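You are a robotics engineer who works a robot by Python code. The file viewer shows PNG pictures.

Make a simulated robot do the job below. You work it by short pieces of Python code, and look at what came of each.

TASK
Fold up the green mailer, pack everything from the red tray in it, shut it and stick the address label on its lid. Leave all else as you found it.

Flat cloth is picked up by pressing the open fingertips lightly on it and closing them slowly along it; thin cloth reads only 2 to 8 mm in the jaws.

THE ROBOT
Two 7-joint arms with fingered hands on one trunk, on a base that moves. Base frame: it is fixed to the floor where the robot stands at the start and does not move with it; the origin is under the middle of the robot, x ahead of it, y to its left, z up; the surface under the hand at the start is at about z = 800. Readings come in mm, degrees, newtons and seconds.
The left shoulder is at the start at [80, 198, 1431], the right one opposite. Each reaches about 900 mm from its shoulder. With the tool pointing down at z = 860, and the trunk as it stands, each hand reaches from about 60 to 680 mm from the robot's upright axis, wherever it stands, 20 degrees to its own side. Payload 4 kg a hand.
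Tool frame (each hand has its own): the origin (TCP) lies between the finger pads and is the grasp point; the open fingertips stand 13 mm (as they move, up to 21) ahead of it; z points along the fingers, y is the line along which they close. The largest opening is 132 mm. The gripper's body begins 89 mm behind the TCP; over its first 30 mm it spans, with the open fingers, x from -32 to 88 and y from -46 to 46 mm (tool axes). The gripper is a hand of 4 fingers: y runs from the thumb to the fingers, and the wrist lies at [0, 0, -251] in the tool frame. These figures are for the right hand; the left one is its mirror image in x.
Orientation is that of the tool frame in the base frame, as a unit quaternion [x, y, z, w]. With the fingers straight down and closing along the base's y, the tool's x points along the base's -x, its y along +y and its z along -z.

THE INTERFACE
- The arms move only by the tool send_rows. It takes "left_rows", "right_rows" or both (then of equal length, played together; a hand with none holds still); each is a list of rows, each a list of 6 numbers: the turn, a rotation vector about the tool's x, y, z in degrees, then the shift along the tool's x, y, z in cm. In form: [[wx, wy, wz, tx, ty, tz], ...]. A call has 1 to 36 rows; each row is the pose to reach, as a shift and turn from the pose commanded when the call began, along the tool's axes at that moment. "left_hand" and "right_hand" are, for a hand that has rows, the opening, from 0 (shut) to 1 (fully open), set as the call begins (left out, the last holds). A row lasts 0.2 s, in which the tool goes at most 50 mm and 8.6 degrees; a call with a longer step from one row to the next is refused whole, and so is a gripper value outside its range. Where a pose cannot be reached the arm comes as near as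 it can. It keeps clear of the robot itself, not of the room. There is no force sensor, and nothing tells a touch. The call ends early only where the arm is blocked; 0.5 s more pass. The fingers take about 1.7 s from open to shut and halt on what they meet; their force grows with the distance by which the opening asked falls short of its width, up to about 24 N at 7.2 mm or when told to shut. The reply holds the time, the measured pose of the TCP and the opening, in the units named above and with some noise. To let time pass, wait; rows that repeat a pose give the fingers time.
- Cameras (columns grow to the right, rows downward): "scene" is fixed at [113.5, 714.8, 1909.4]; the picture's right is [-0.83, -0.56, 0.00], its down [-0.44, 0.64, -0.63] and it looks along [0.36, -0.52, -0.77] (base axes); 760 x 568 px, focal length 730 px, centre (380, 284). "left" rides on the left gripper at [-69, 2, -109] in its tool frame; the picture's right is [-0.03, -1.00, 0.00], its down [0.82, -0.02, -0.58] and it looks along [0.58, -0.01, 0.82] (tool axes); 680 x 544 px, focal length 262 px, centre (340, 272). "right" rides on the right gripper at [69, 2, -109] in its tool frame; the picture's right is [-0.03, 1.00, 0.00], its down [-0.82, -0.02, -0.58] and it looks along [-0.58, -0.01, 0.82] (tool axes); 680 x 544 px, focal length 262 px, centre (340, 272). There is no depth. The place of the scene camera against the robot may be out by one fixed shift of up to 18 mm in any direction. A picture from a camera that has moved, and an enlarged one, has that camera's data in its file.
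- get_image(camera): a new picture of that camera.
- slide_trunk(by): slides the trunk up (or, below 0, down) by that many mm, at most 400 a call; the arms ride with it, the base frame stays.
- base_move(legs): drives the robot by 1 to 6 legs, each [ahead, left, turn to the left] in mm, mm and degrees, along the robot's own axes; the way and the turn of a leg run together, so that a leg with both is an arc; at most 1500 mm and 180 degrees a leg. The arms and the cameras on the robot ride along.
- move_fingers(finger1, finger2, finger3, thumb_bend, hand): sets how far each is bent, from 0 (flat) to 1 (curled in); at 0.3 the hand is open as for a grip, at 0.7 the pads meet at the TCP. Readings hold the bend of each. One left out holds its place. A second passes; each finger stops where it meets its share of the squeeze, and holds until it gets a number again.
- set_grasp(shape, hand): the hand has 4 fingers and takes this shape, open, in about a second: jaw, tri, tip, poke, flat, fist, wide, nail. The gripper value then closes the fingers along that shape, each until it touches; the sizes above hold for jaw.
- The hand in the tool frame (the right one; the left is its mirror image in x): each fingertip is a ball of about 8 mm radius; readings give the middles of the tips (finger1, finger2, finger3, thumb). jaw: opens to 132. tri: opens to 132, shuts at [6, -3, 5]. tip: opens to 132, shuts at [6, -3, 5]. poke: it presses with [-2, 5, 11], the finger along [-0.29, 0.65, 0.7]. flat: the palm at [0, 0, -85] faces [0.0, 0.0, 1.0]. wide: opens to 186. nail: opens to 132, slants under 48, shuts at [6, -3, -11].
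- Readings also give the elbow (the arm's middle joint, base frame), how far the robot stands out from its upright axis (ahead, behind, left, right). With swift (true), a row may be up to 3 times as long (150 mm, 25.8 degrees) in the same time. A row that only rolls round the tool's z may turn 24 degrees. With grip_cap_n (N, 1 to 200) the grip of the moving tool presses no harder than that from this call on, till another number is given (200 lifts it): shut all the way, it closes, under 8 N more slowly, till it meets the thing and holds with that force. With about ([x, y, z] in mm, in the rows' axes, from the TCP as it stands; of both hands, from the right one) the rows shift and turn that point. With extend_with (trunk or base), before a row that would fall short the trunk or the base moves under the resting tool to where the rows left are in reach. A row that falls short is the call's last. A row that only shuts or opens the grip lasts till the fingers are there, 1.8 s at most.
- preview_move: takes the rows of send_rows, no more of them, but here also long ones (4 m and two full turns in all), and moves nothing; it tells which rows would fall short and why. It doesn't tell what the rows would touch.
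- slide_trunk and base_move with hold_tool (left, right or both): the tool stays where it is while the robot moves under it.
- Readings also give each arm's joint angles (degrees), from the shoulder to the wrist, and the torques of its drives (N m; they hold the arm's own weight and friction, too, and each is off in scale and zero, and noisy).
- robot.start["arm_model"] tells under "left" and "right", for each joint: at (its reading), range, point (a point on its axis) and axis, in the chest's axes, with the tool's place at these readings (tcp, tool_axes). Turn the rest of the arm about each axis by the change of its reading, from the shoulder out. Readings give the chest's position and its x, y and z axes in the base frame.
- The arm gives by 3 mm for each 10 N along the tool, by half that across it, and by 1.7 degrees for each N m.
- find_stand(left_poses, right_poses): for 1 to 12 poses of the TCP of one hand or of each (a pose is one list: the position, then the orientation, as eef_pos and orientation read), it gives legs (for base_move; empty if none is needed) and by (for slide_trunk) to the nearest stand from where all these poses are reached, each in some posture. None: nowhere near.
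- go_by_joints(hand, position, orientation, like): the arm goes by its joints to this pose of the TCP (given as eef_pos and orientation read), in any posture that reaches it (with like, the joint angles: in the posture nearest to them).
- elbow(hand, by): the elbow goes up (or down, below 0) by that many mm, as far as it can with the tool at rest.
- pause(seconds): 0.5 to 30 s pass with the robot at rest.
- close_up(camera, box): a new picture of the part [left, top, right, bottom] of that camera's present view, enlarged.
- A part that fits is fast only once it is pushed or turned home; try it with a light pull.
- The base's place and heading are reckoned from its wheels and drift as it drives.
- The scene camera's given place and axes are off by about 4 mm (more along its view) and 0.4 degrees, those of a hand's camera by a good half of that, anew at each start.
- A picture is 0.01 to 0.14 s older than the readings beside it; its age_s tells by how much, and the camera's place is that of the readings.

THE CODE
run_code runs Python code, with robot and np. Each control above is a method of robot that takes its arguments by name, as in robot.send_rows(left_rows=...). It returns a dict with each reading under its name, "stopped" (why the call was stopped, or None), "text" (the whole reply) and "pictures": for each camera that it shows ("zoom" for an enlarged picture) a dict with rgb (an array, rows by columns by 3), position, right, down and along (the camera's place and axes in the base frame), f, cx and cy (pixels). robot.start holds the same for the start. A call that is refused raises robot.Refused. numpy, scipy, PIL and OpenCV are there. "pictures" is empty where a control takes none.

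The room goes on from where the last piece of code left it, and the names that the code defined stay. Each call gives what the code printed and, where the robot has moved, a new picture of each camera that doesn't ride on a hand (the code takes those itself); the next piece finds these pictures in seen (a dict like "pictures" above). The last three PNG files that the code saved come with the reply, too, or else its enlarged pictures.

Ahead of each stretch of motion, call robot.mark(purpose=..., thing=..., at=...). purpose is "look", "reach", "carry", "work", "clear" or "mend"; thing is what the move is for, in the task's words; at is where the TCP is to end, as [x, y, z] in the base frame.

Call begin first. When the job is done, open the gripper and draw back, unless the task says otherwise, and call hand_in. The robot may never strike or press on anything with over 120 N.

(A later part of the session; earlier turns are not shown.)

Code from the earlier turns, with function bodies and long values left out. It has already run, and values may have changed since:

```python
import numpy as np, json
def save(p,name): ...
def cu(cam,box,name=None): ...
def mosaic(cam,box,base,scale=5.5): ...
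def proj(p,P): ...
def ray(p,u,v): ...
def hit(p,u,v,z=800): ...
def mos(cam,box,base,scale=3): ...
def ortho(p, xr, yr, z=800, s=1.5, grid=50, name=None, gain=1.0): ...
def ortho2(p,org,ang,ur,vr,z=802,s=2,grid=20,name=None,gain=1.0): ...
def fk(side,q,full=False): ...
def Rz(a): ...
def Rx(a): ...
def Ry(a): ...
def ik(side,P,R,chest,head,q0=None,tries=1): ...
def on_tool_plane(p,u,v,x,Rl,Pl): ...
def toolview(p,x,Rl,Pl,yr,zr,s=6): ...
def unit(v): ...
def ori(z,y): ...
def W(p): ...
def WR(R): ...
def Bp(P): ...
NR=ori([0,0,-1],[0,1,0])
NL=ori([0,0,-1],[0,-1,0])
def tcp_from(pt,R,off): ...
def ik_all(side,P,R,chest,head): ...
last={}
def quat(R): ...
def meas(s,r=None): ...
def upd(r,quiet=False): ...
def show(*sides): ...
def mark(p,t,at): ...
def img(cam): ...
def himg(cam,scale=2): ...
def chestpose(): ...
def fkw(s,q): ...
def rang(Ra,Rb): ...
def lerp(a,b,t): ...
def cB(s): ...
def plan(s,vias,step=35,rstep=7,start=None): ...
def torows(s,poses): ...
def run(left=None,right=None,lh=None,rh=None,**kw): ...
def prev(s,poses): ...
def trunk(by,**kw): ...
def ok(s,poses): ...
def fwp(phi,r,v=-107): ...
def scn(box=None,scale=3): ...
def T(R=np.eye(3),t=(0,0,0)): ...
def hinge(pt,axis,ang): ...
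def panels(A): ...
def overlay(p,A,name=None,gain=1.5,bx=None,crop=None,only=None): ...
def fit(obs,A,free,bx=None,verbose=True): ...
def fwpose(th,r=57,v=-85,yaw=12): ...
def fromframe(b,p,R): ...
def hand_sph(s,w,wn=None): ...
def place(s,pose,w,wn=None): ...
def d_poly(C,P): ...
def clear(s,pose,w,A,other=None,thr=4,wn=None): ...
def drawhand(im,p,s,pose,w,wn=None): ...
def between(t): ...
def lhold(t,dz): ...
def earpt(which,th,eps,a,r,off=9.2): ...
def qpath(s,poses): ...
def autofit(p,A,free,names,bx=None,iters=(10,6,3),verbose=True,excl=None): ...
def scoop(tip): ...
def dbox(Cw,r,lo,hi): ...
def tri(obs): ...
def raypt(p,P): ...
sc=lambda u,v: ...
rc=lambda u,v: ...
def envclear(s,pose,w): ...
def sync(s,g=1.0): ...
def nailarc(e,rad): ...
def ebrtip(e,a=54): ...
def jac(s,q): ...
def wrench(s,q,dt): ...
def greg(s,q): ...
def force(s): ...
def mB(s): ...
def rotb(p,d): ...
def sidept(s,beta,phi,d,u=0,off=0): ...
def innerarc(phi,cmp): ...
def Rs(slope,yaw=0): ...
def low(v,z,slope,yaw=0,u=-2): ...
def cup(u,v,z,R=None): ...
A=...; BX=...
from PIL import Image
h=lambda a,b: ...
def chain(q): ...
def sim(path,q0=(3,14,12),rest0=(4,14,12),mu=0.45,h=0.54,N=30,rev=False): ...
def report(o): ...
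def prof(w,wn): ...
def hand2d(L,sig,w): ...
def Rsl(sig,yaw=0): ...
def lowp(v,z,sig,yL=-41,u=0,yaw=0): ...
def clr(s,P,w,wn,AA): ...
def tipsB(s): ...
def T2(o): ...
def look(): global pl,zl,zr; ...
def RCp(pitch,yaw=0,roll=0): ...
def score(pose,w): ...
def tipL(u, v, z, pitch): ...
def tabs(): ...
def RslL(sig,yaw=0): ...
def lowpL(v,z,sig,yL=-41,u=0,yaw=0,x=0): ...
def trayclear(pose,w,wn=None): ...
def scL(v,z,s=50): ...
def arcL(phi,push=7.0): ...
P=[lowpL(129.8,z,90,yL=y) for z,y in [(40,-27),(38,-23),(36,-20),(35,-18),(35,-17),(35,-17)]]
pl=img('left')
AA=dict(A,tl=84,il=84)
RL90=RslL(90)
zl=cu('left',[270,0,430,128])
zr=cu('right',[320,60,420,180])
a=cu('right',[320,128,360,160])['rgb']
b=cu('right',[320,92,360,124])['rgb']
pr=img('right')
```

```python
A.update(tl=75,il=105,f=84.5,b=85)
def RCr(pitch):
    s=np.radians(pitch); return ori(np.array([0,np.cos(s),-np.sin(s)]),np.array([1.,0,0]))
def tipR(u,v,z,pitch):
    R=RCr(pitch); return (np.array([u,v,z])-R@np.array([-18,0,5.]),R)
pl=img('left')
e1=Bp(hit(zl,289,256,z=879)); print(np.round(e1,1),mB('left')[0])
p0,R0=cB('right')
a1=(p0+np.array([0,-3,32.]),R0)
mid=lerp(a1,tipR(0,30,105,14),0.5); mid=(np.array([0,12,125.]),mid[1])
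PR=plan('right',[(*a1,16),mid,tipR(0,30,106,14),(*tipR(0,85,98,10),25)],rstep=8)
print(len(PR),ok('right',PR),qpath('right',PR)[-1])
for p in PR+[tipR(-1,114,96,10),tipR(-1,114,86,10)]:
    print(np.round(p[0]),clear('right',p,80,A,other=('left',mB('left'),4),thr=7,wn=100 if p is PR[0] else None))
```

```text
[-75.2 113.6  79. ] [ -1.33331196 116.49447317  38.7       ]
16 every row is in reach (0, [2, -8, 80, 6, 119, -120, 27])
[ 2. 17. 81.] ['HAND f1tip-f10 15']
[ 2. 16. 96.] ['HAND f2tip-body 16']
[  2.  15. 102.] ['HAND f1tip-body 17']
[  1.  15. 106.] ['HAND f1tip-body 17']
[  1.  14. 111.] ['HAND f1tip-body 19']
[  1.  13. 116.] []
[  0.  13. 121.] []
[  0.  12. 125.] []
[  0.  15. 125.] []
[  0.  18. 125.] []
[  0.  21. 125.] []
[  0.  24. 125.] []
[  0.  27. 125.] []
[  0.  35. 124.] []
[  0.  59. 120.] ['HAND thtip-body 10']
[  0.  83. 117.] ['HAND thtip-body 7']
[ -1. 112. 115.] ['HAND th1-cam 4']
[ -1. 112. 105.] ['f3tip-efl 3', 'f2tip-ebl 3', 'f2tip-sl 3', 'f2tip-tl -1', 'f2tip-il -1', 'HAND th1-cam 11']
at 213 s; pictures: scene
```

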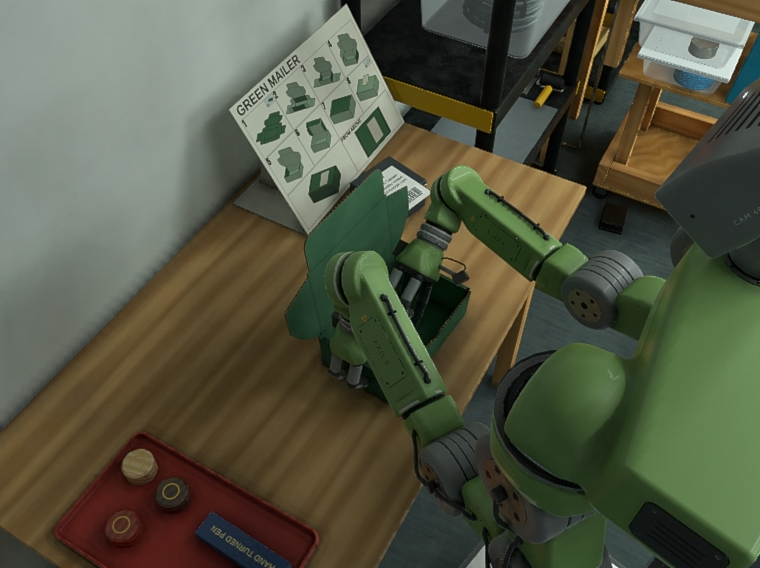

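```python
PR=plan('right',[(*a1,16),mid,tipR(0,30,104,13),(*tipR(-1,85,94,9),25),(*tipR(-1,113.5,93,9),14)],rstep=8)
S6=[tipR(-1,113.5,z,9) for z in (90,87,83,79,75,71,68,68)]
print(ok('right',PR+S6),qpath('right',PR+S6)[-1])
mark('reach','top of the left inner wall',W(PR[-1][0]))
run(right=PR,rh=80/132)
print(tipsB('right').tolist(),last['left_width'])
pl=img('left'); pr=img('right')
Image.fromarray(pl['rgb']).point(lambda v:min(255,int(v*1.7))).save('l.png')
Image.fromarray(pr['rgb']).point(lambda v:min(255,int(v*1.7))).save('r.png')
```

```text
every row is in reach (0, [-1, -7, 73, 7, 117, -114, 20])
right joints allow a turn about the tool's z of: [150.0, -220.0]
right B [ -2.1 111.7 109.8] w 79.9  err(box) [-1.1  0.3 -1.8] rot [-0.2 -0.1  0.1] q [-1, -10, 81, 5, 118, -115, 23]
[[45.7, 119.4, 126.7], [45.7, 113.0, 91.8], [-49.7, 114.2, 91.1], [-49.8, 120.6, 126.4]] 16.2
at 217 s; pictures: scene, l.png, r.png
```

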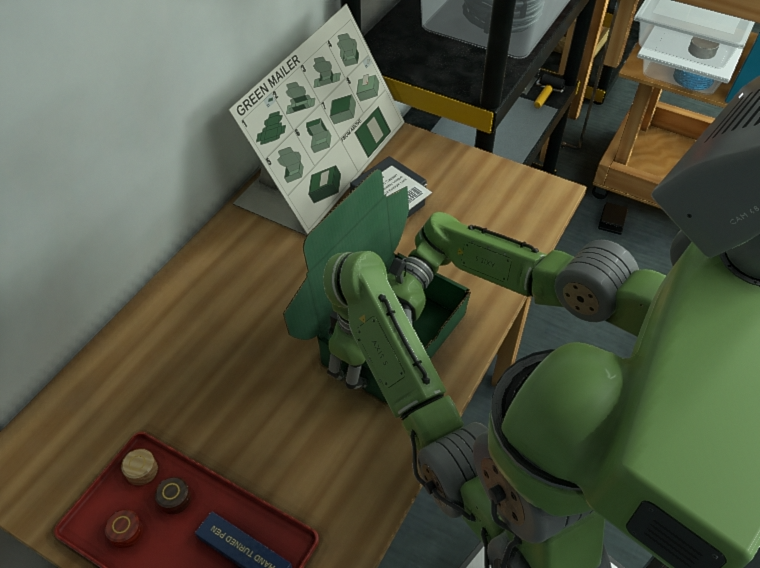

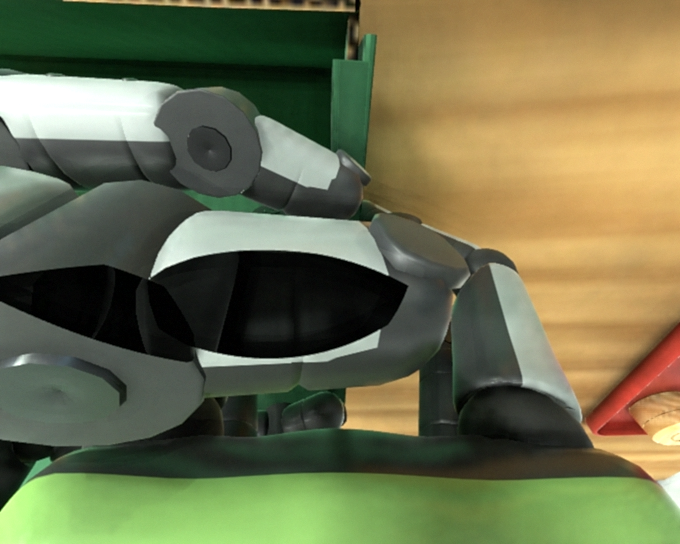

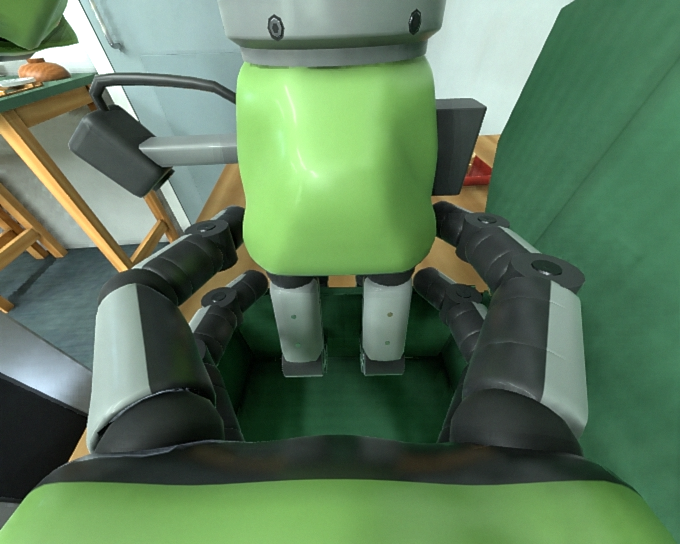

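```python
S6=[tipR(-1,115,z,9) for z in (91,88,84,80,76,72,69,66,66)]
pL,RLc=cB('left')
SL=[(pL+np.array([0,0,-dz]),RLc) for dz in (0,0,1,2,3,3,3,3,3)]
mark('work','top of the left inner wall',W(S6[-1][0]))
run(left=SL,right=S6,lh=0.0,grip_cap_n=10)
print(tipsB('right').tolist(),last['left_width']); force('right')
def tabsR(b1=[245,335,285,370],b2=[400,335,440,370]):
    a=cu('right',b1)['rgb']; b=cu('right',b2)['rgb']
    Image.fromarray(np.hstack([a,b])).point(lambda v:min(255,int(v*3))).save('z.png')
    zl=cu('left',[270,0,430,128]); Image.fromarray(zl['rgb']).point(lambda v:min(255,int(v*2.4))).save('z2.png')
tabsR([255,335,295,370],[392,335,432,370])
```

```text
left joints allow a turn about the tool's z of: [180.0, -190.0]
right joints allow a turn about the tool's z of: [150.0, -210.0]
left B [ -0.5 118.8  38.2] w 16.6  err(box) [-0.5  1.3  1.2] rot [-0.2 -0.7  0.5] q [-19, -15, 71, 53, 53, -139, -10]
right B [  1.9 111.8 101.8] w 80.4  err(box) [ 2.9 -1.1 17.2] rot [ 0.9 -0.1 -0.4] q [-1, -7, 76, 4, 118, -114, 21]
[[49.9, 118.7, 118.8], [46.5, 113.9, 83.3], [-49.3, 115.2, 82.6], [-45.6, 120.8, 118.5]] 16.6
right pushes with [  2.2   1.5 -42.3] N, moment [-0.53 -0.62 -0.61]
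at 219 s; pictures: scene, z.png, z2.png
```

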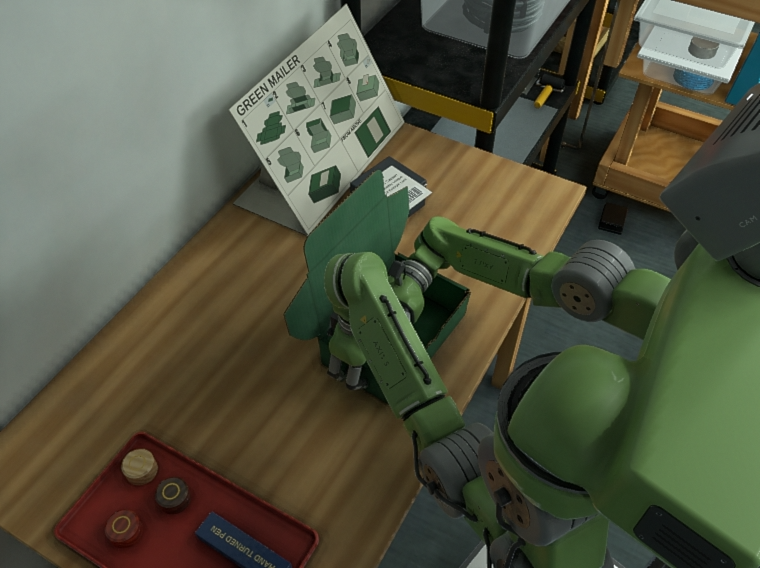

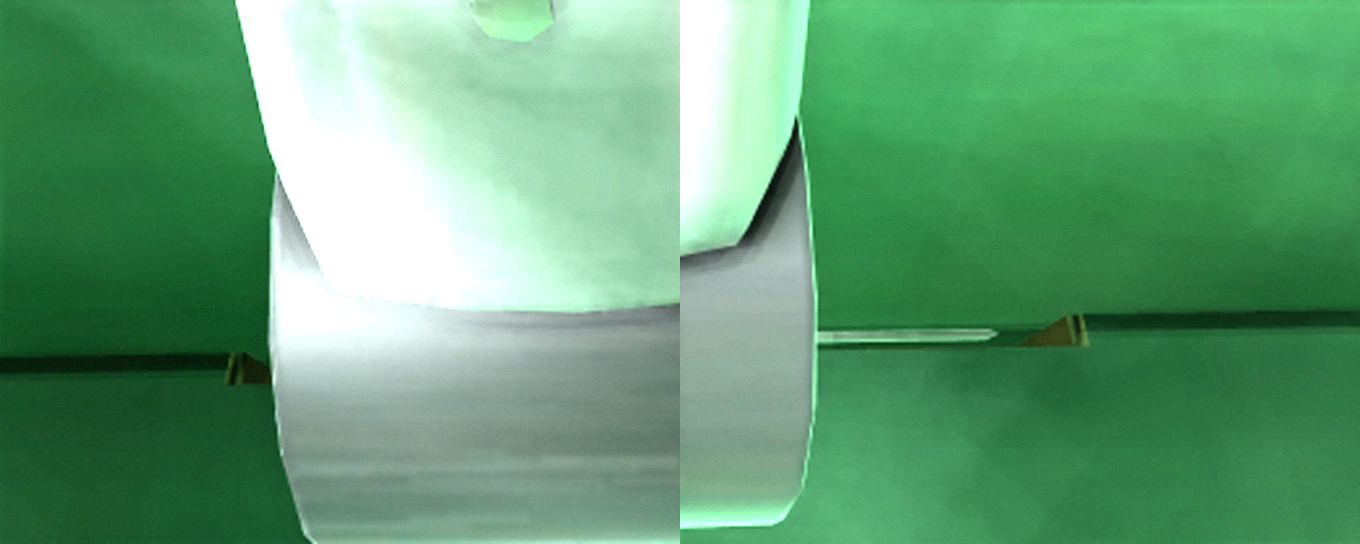

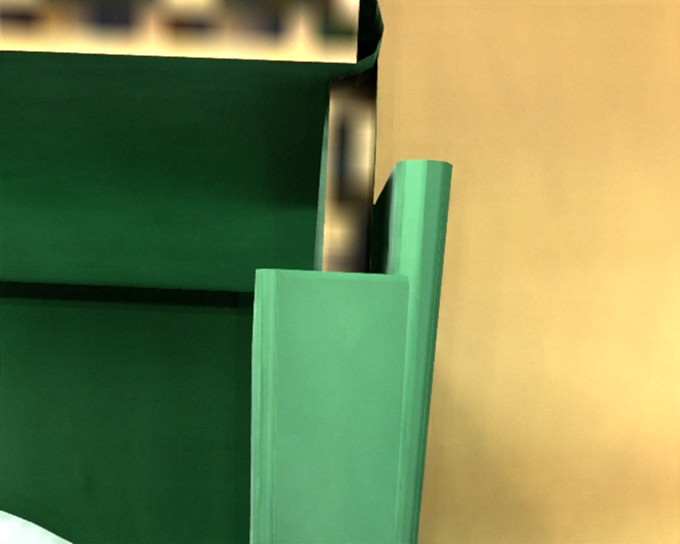

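```python
S6=[tipR(-1,114.5,z,9) for z in (70,76,82,87,91,93)]
pL,RLc=cB('left')
SL=[(pL+np.array([0,0,dz]),RLc) for dz in (0,0,0,0,1,2)]
mark('clear','left inner wall of the green mailer',W(S6[-1][0]))
run(left=SL,right=S6,lh=30/186,grip_cap_n=200)
print(tipsB('right').tolist(),last['left_width'])
tabsR([250,340,290,375],[392,340,432,375])
```

```text
left joints allow a turn about the tool's z of: [180.0, -190.0]
right joints allow a turn about the tool's z of: [150.0, -220.0]
left B [ -0.4 118.5  37.8] w 30.8  err(box) [-0.4  1.  -1.2] rot [-0.1 -0.3  0.3] q [-19, -16, 72, 53, 54, -140, -9]
right B [ -2.  112.6 111.8] w 81.2  err(box) [-1.   0.2  0.2] rot [-0.3 -0.2 -0.2] q [-1, -10, 81, 6, 118, -115, 23]
[[45.9, 120.0, 128.7], [46.2, 114.0, 93.8], [-48.3, 115.9, 92.5], [-49.6, 121.9, 128.3]] 30.8
at 221 s; pictures: scene, z.png, z2.png
```

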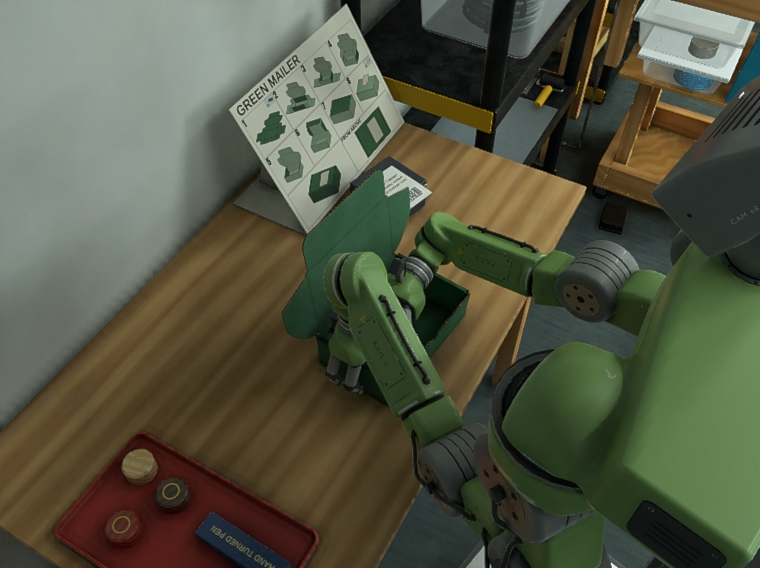

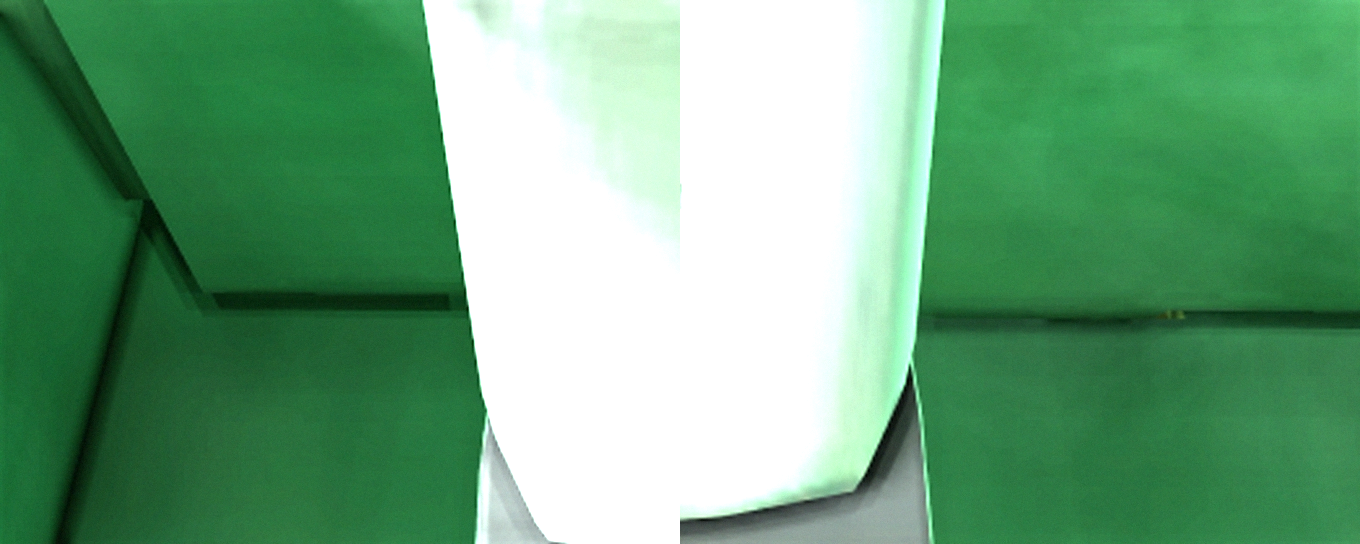

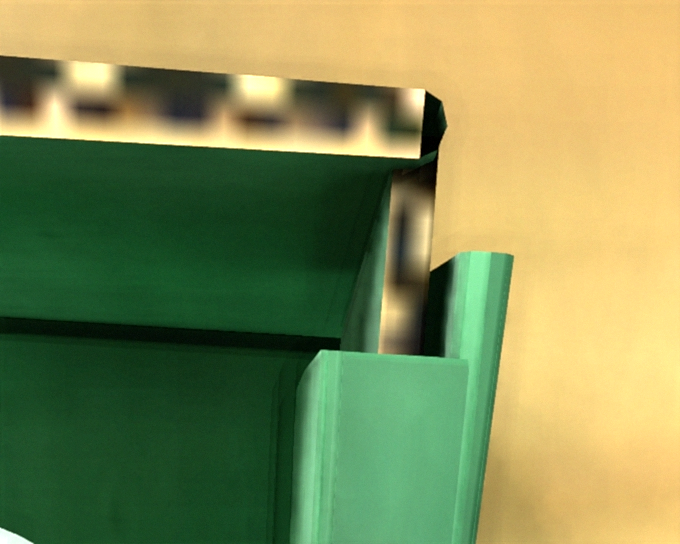

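```python
PR=plan('right',[(*tipR(-1,60,96,10),22),tipR(0,-40,104,22),(*tipR(0,-114,98,30),25)])
pL,RLc=cB('left')
PL=[(pL,RLc)]*3+plan('left',[(pL+np.array([0,1,70.]),RLc,18)])
print(len(PR),len(PL),ok('right',PR+[tipR(0,-115,55,30)]),qpath('right',PR+[tipR(0,-115,55,30)])[-1])
for p in PR[-4:]: print(clear('right',p,80,A,thr=7))
mark('reach','top of the right inner wall',W(PR[-1][0]))
run(left=PL,right=PR)
pl=img('left'); pr=img('right')
Image.fromarray(pl['rgb']).resize((1360,1088),Image.LANCZOS).point(lambda v:min(255,int(v*1.7))).save('l.png')
Image.fromarray(pr['rgb']).resize((1360,1088),Image.LANCZOS).point(lambda v:min(255,int(v*1.7))).save('r.png')
```

```text
9 7 every row is in reach (0, [22, 6, 68, 9, 112, -145, 36])
[]
[]
[]
[]
left joints allow a turn about the tool's z of: [180.0, -180.0]
right joints allow a turn about the tool's z of: [130.0, -230.0]
left B [ -2.3 117.8 107.5] w 30.8  err(box) [-2.3 -0.7 -1.5] rot [ 0.  -0.3  0.3] q [-19, -17, 88, 44, 63, -152, 0]
right B [  -2.2 -108.7  116. ] w 81.2  err(box) [-2.2  0.7 -0.1] rot [ 0.  -0.2 -0.1] q [22, 4, 80, 1, 115, -147, 40]
at 224 s; pictures: scene, l.png, r.png
```

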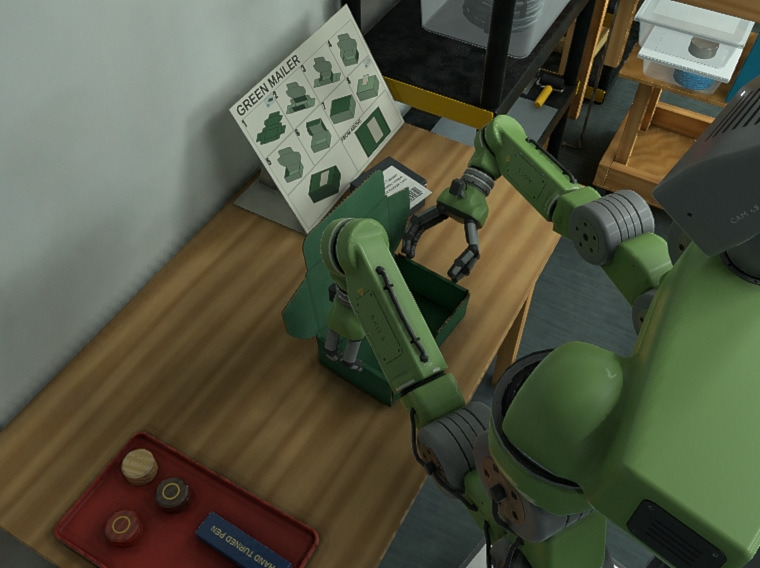

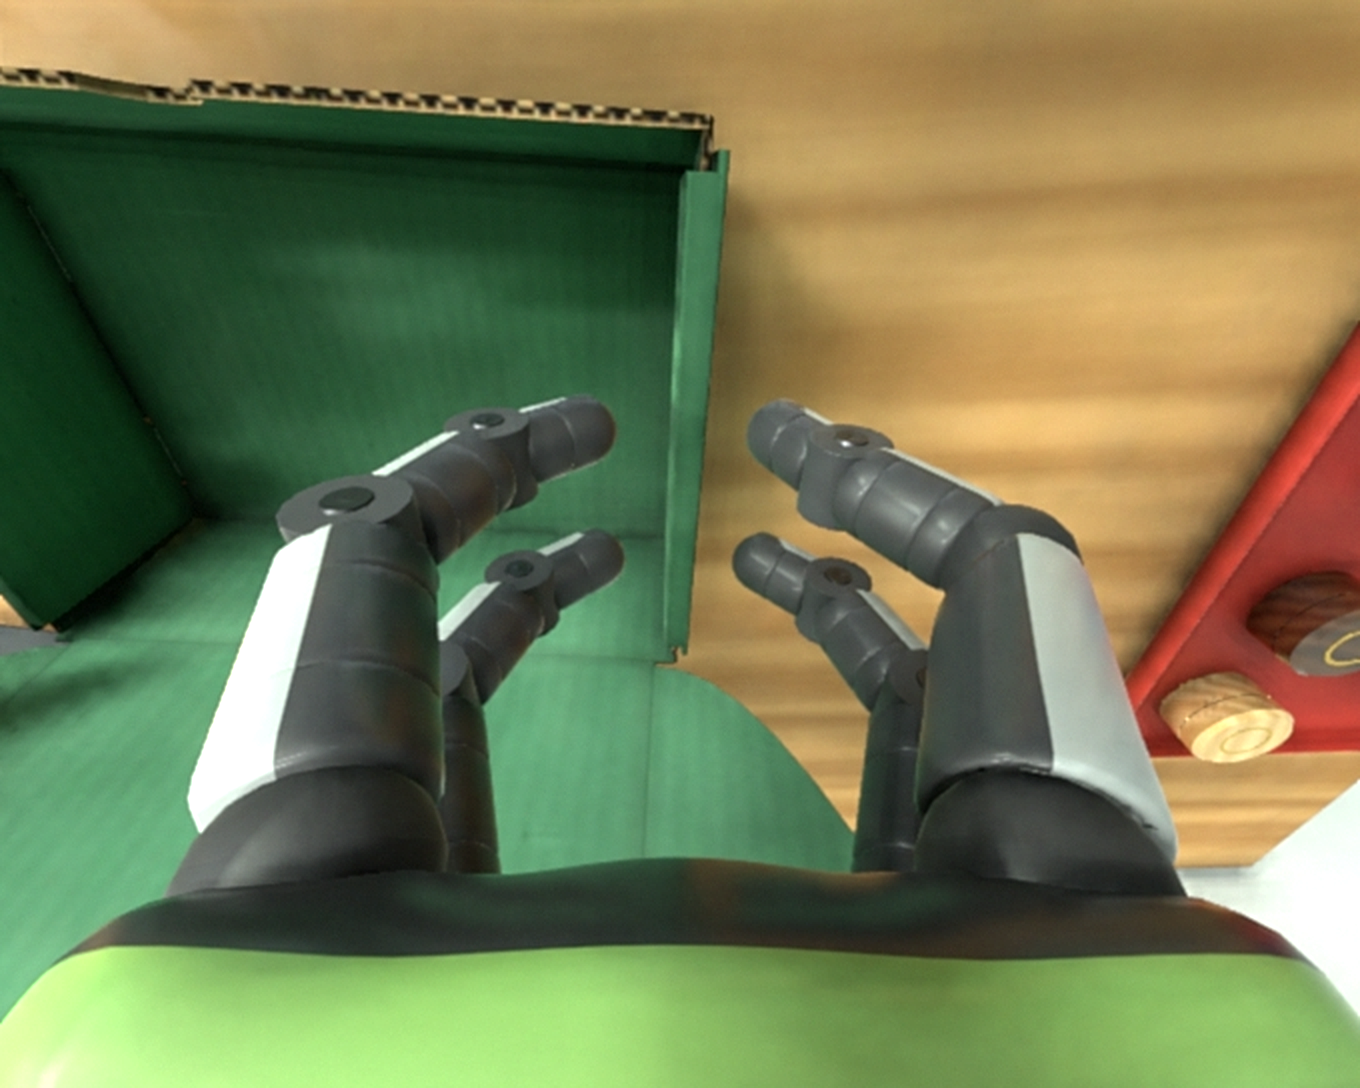

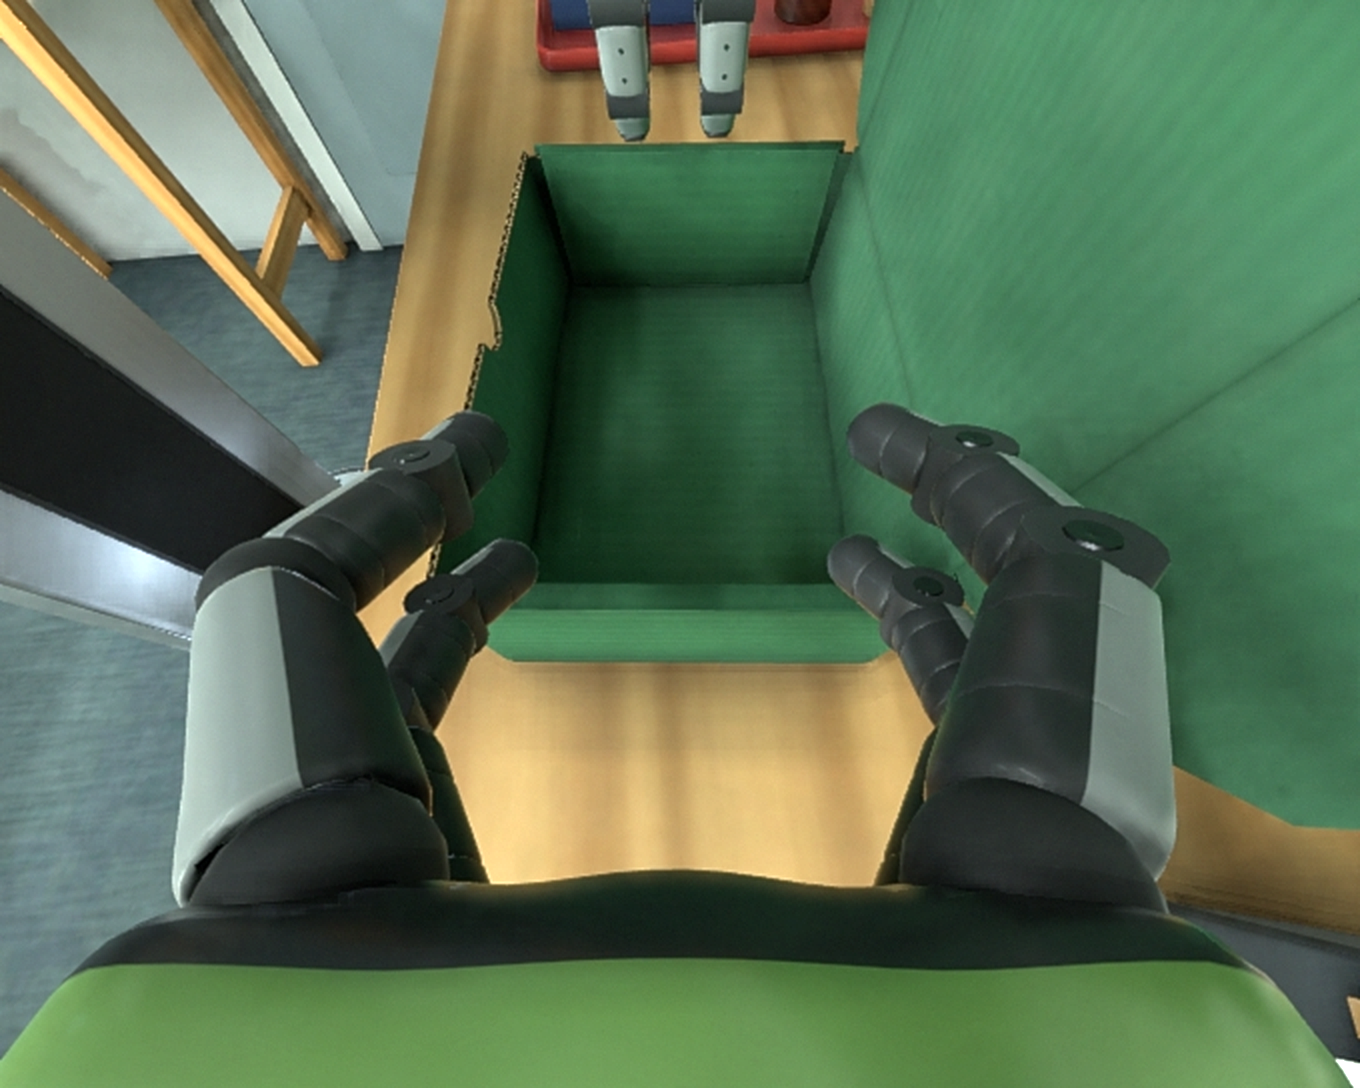

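```python
obs=[(pl,'f',2,h(708,121)),(pl,'sl',3,h(724,152)),(pl,'f',3,h(191,86)),(pl,'b',2,h(677,661)),(pl,'ir',2,h(191,516)),(pl,'ir',1,h(41,625)),
     (pr,'f',2,h(526,155)),(pr,'b',2,h(852,152)),(pr,'il',11,h(571,284)),(pr,'il',2,h(805,280)),(pr,'f',7,h(483,345)),(pr,'sl',3,h(537,146)),(pr,'sl',2,h(842,142))]
A.update(tl=88,il=91,tr=76,ir=103)
A2,B2=fit(obs,A,['f','b','x','y','a'])
for a in (600,680,760): print(np.round(Bp(hit(pr,a/2,611/2,z=879)),1),np.round(Bp(hit(pr,a/2,661/2,z=877)),1))
def tabsL():
    a=cu('left',[0,95,50,150])['rgb']; b=cu('left',[60,200,110,255])['rgb']
    Image.fromarray(np.hstack([a,b])).point(lambda v:min(255,int(v*4))).save('z.png')
tabsL()
```

```text
{'f': 85.7, 'b': 86.0, 'x': 528.2, 'y': 42.1, 'a': -2.2} res [ 0.6  0.8  0.   0.4 -1.   1.1 -1.1  0.4  0.5 -1.6  0.4  1.2 -1.2 -1.
  0.1 -2.   2.5 -0.2 -1.5  0.4 -0.8 -0.5 -2.3  0.6  1.1 -0. ]
[ -27.2 -121.    79. ] [ -26.8 -135.8   77. ]
[  -2.8 -121.5   79. ] [  -3.1 -136.2   77. ]
[  21.4 -122.    79. ] [  20.5 -136.7   77. ]
at 224 s; pictures: z.png
```

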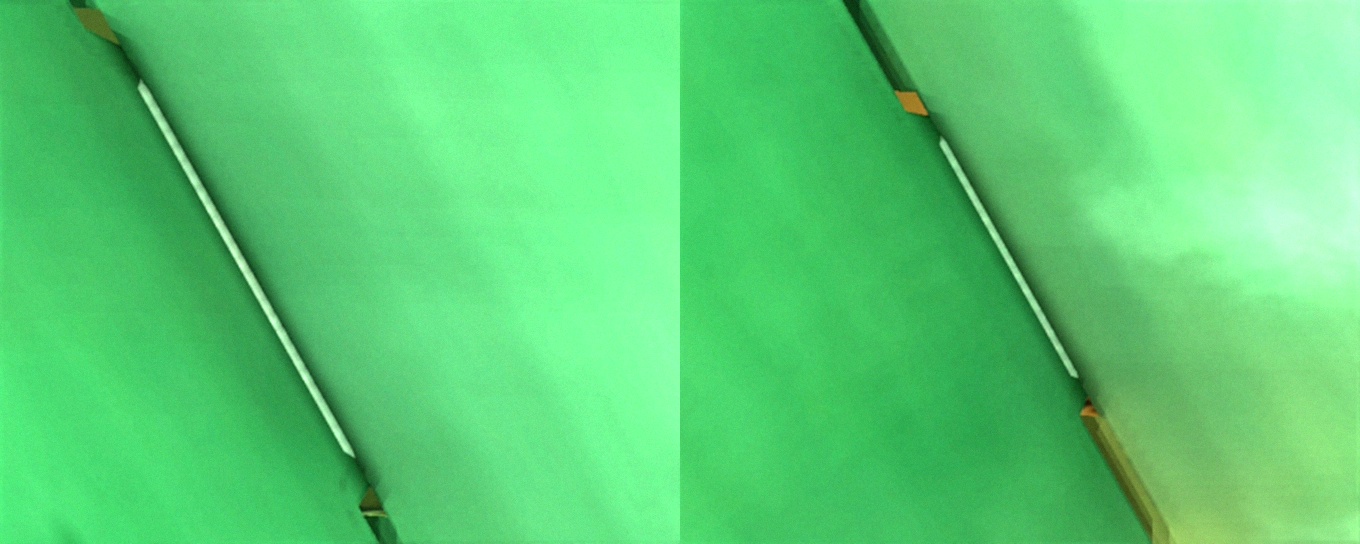

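```python
BX.update(B2); A.update(A2)
vi=np.mean([Bp(hit(pr,a/2,583/2,z=879.3))[1] for a in (600,680,760)]); vo=np.mean([Bp(hit(pr,a/2,611/2,z=877.5))[1] for a in (600,680,760)])
print(vi,vo,tipsB('right').tolist())
vp=vi-1.6
S6=[tipR(0,vp,z,30) for z in (94,90,86,81,76,71,66,62,60,60)]
print(ok('right',S6))
mark('work','top of the right inner wall',W(S6[-1][0]))
run(right=S6)
print(tipsB('right').tolist()); force('right')
tabsL()
```

```text
-114.75806210407119 -123.22279629590969 [[45.8, -96.8, 129.2], [46.5, -114.7, 98.7], [-50.2, -115.3, 97.7], [-49.7, -97.4, 128.2]]
every row is in reach
right joints allow a turn about the tool's z of: [140.0, -230.0]
right B [   2.2 -112.8  102.1] w 80.0  err(box) [ 2.2 -1.1 24. ] rot [-0.1 -0.3 -0.5] q [22, 6, 74, 6, 113, -145, 38]
[[50.1, -100.1, 115.4], [48.5, -117.6, 85.1], [-48.2, -117.6, 84.0], [-45.4, -98.0, 114.2]]
right pushes with [  8.3  -4.3 -54.7] N, moment [0.8 0.2 1.2]
at 227 s; pictures: scene, z.png
```

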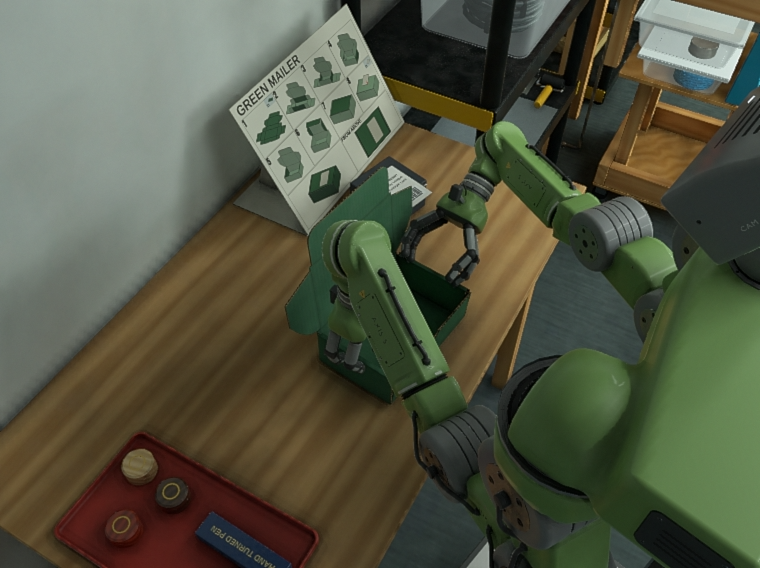

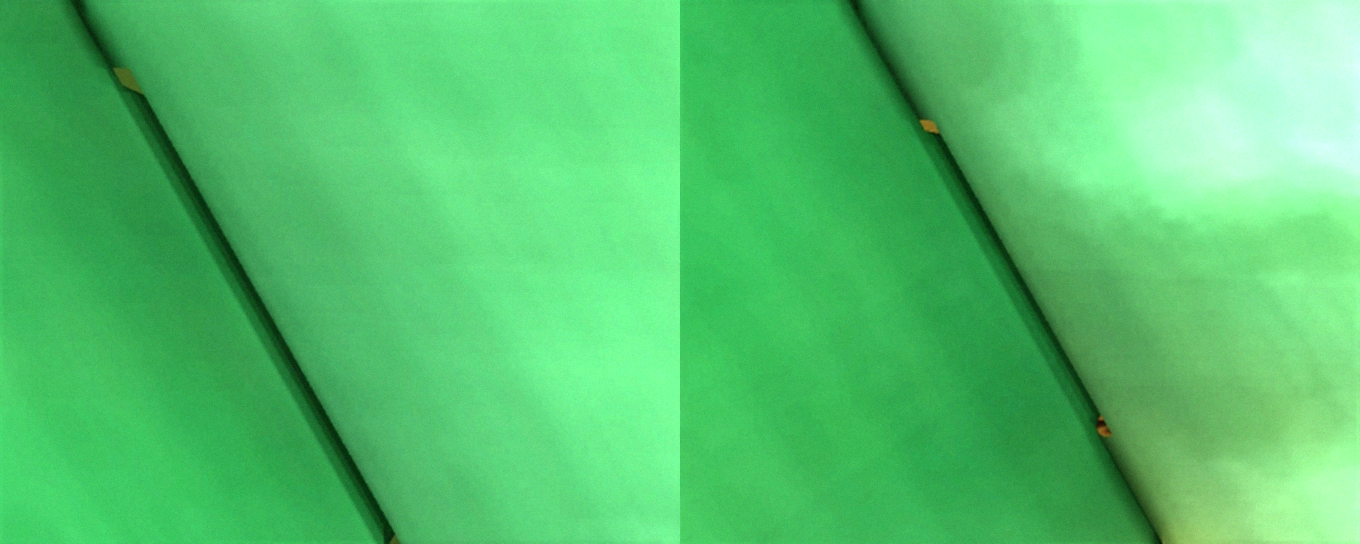

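```python
S6=[tipR(0,vp,z,30) for z in (65,72,79,86,94,102)]
mark('clear','right inner wall of the green mailer',W(S6[-1][0]))
run(right=S6)
tabsL()
```

```text
right joints allow a turn about the tool's z of: [130.0, -230.0]
right B [   0.2 -112.1  120.4] w 81.1  err(box) [ 0.2 -0.5  0.3] rot [-0.  -0.  -0.1] q [22, 3, 81, 3, 115, -147, 42]
at 228 s; pictures: scene, z.png
```

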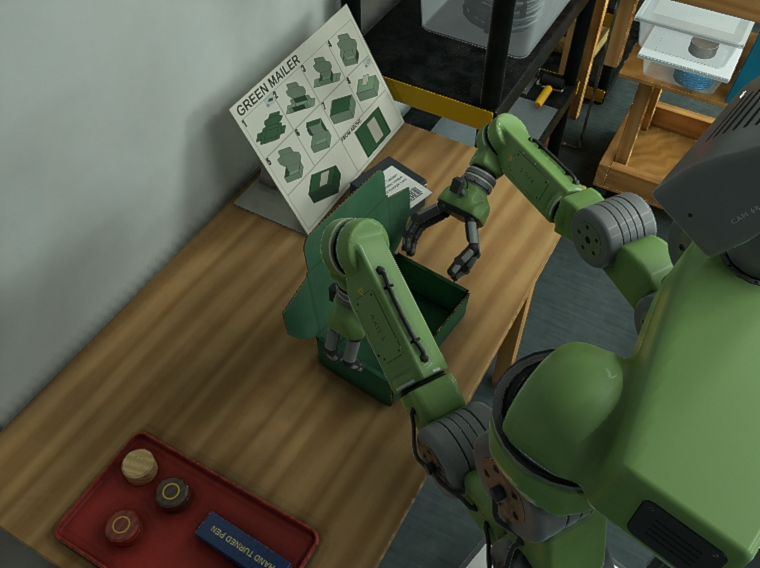

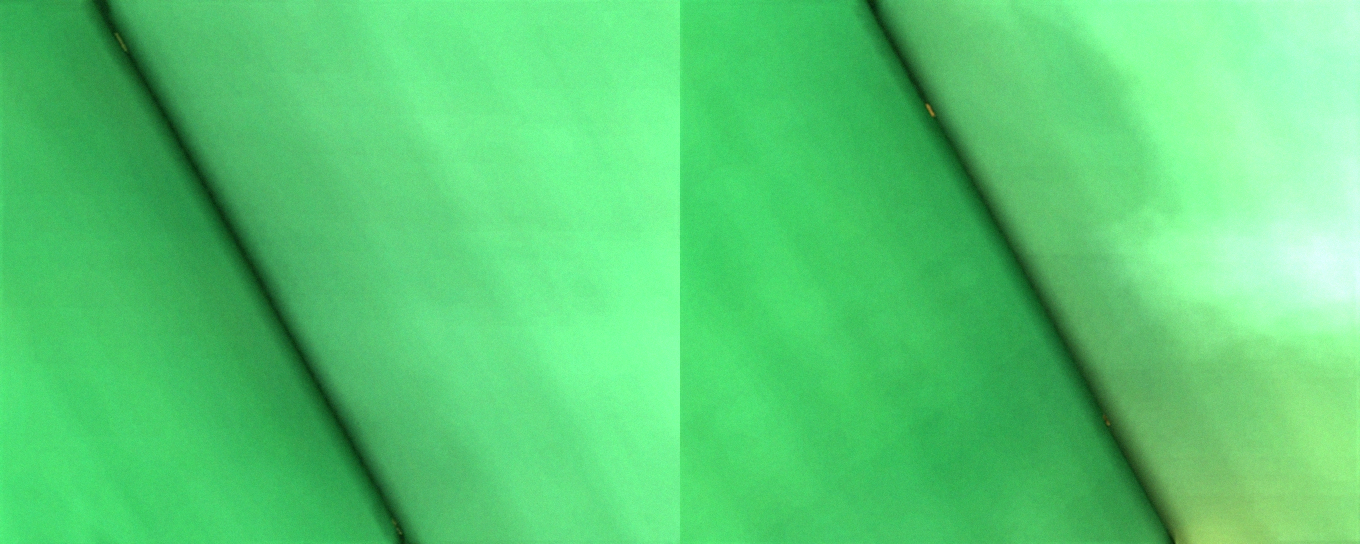

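```python
A.update(tr=90,ir=90,tl=90,il=90,sl=90,sr=90)
ps=scn([80,435,240,555],6); save(ps,'s.png')
zl=cu('left',[560,270,680,400]); Image.fromarray(zl['rgb']).point(lambda v:min(255,int(v*1.7))).save('z.png')
ps2=scn([180,500,330,568],6); save(ps2,'s2.png')
```

```text
at 228 s; pictures: s.png, z.png, s2.png
```

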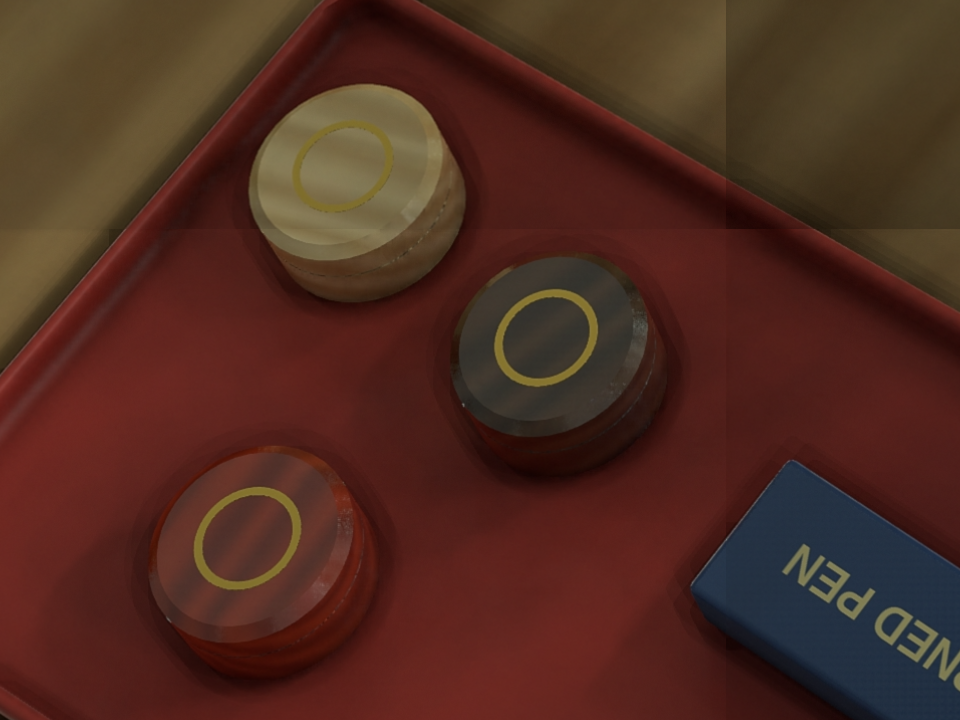

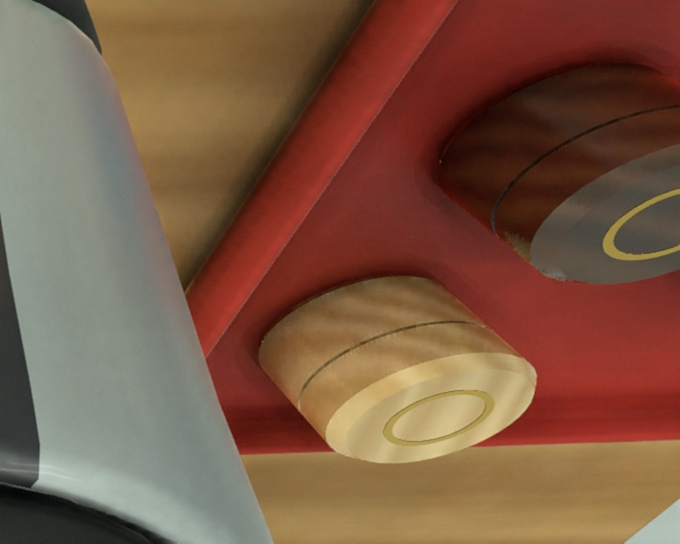

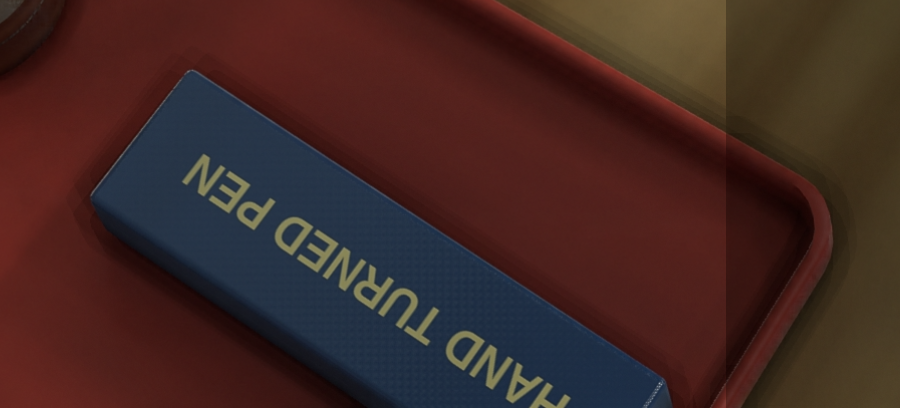

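```python
def T3(o):
    X=tri(o)
    return X[0] if isinstance(X,tuple) else X
print('light top',T3([(ps,(343,166)),(zl,(439,417))]))
for z in (835,840):
    print(z,'light',np.round(hit(ps,343,166,z=z),1),'dark',np.round(hit(ps,546,337,z=z),1),'red',np.round(hit(ps,247,538,z=z),1))
    print('  diam',[np.round(np.linalg.norm(hit(ps,*a,z=z-3)-hit(ps,*b,z=z-3)),1) for a,b in [((250,195),(446,150)),((452,370),(650,320)),((149,570),(355,520))]])
for z in (825,830):
    c=[hit(ps2,a,b,z=z) for a,b in [(191,70),(91,197),(664,381)]]
    print(z,np.round(c,1).tolist(),np.linalg.norm(c[0]-c[1]),np.linalg.norm(c[0]-c[2]))
print(np.round(hit(ps2,99,226,z=803),1),np.round(hit(ps2,91,197,z=828),1))
print(last['chest position'],last['trunk travel left (down, up)'])
```

```text
light top [722.48329647 491.04786982 835.22650094]
835 light [721.  491.7 835. ] dark [642.8 495.8 835. ] red [666.9 576.  835. ]
  diam [np.float64(50.9), np.float64(50.5), np.float64(50.3)]
840 light [718.2 492.6 840. ] dark [640.3 496.7 840. ] red [664.3 576.6 840. ]
  diam [np.float64(50.6), np.float64(50.2), np.float64(50.1)]
825 [[572.6, 482.5, 825.0], [570.9, 521.0, 825.0], [423.8, 475.6, 825.0]] 38.51504439840404 148.9054355212096
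830 [[570.5, 483.5, 830.0], [568.7, 521.8, 830.0], [422.4, 476.6, 830.0]] 38.33745750980946 148.2188556820304
[573.3 521.6 803. ] [569.6 521.5 828. ]
[50.6, 164.5, 1248.6] [-658.0, 182.0]
at 228 s; pictures: none, as the robot has not moved
```

```python
def wb(p,R):  # world pose -> box-frame pose
    return (Bp(np.array(p,float)),Rz(-BX['a'])@R)
def tiltL(yaw,t,az):  # left hand: yaw from NL, tool leaning t degrees toward azimuth az (fingers point that way)
    return Rz(az)@Ry(-t)@Rz(-az)@Rz(yaw)@NL
print(np.round(tiltL(0,20,0),2))
hov=wb([590,490,985],tiltL(-35,0,0))
PL=plan('left',[(np.array([-5,220,150.]),Rz(-8)@NL),hov],step=40)
RW0=Rz(90)@NR
p0,R0=cB('right')
park=(np.array([30,-255,245.]),RW0)
v1=(np.array([0,-165,165.]),Rz(0)@Rx(38)@Rz(-50)@NR)
v2=(np.array([15,-215,215.]),Rx(20)@Rz(15)@NR)
PR=plan('right',[v1,v2,park],step=40,rstep=8.4)
print(len(PL),len(PR),ok('left',PL),ok('right',PR)); print(qpath('left',PL)[-1],qpath('right',PR)[::4],qpath('right',PR)[-1])
for p in PR:
    c=clear('right',p,60,A,thr=10)
    if c: print(np.round(p[0]),c)
for nm,p in dict(dark=[642.8,495.8,822],light=[721.5,491.5,822],red=[666.9,576,822]).items():
    for yaw in (-35,0):
        print(nm,yaw,ok('left',PL+plan('left',[wb(p,tiltL(yaw,0,0))],start=hov))[:110])
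```

```text
[[ 0.94  0.    0.34]
 [ 0.   -1.    0.  ]
 [ 0.34  0.   -0.94]]
9 23 left hand would fall short: row 3, 4, 5, 6, 7, 8, 9 (row 3: joint 3, 6 at its end (1 is at the shoulder); short by 30.0 mm and 3.0 degrees; another posture of the arm rea right hand would fall short: row 10, 11, 12, 15, 16, 17, 18, 19, 20, 21 (row 10: joint 4, 6 at its end (1 is at the shoulder); short by 5.0 mm and 3.0 degrees; another po
(0, [27, 1, 93, 24, 72, -162, -71]) [(0, [22, 4, 81, 4, 115, -151, 39]), (0, [21, 3, 89, 11, 112, -162, 23]), (8, [19, 9, 93, 4, 102, -162, -10]), (9, [18, 13, 93, 4, 94, -162, -43]), (17, [15, 16, 93, 4, 85, -162, -76]), (10, [13, 18, 93, 4, 76, -162, -110])] (3, [12, 19, 93, 5, 72, -162, -126])
dark -35 left hand would fall short: row 3, 4, 5, 6, 7, 8, 9 (row 3: joint 3, 6 at its end (1 is at the shoulder); shor
dark 0 left hand would fall short: row 3, 4, 5, 6, 7, 8, 9 (row 3: joint 3, 6 at its end (1 is at the shoulder); shor
light -35 left hand would fall short: row 3, 4, 5, 6, 7, 8, 9 (row 3: joint 3, 6 at its end (1 is at the shoulder); shor
light 0 left hand would fall short: row 3, 4, 5, 6, 7, 8, 9 (row 3: joint 3, 6 at its end (1 is at the shoulder); shor
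red -35 left hand would fall short: row 3, 4, 5, 6, 7, 8, 9 (row 3: joint 3, 6 at its end (1 is at the shoulder); shor
red 0 left hand would fall short: row 3, 4, 5, 6, 7, 8, 9 (row 3: joint 3, 6 at its end (1 is at the shoulder); shor
at 228 s; pictures: scene
```

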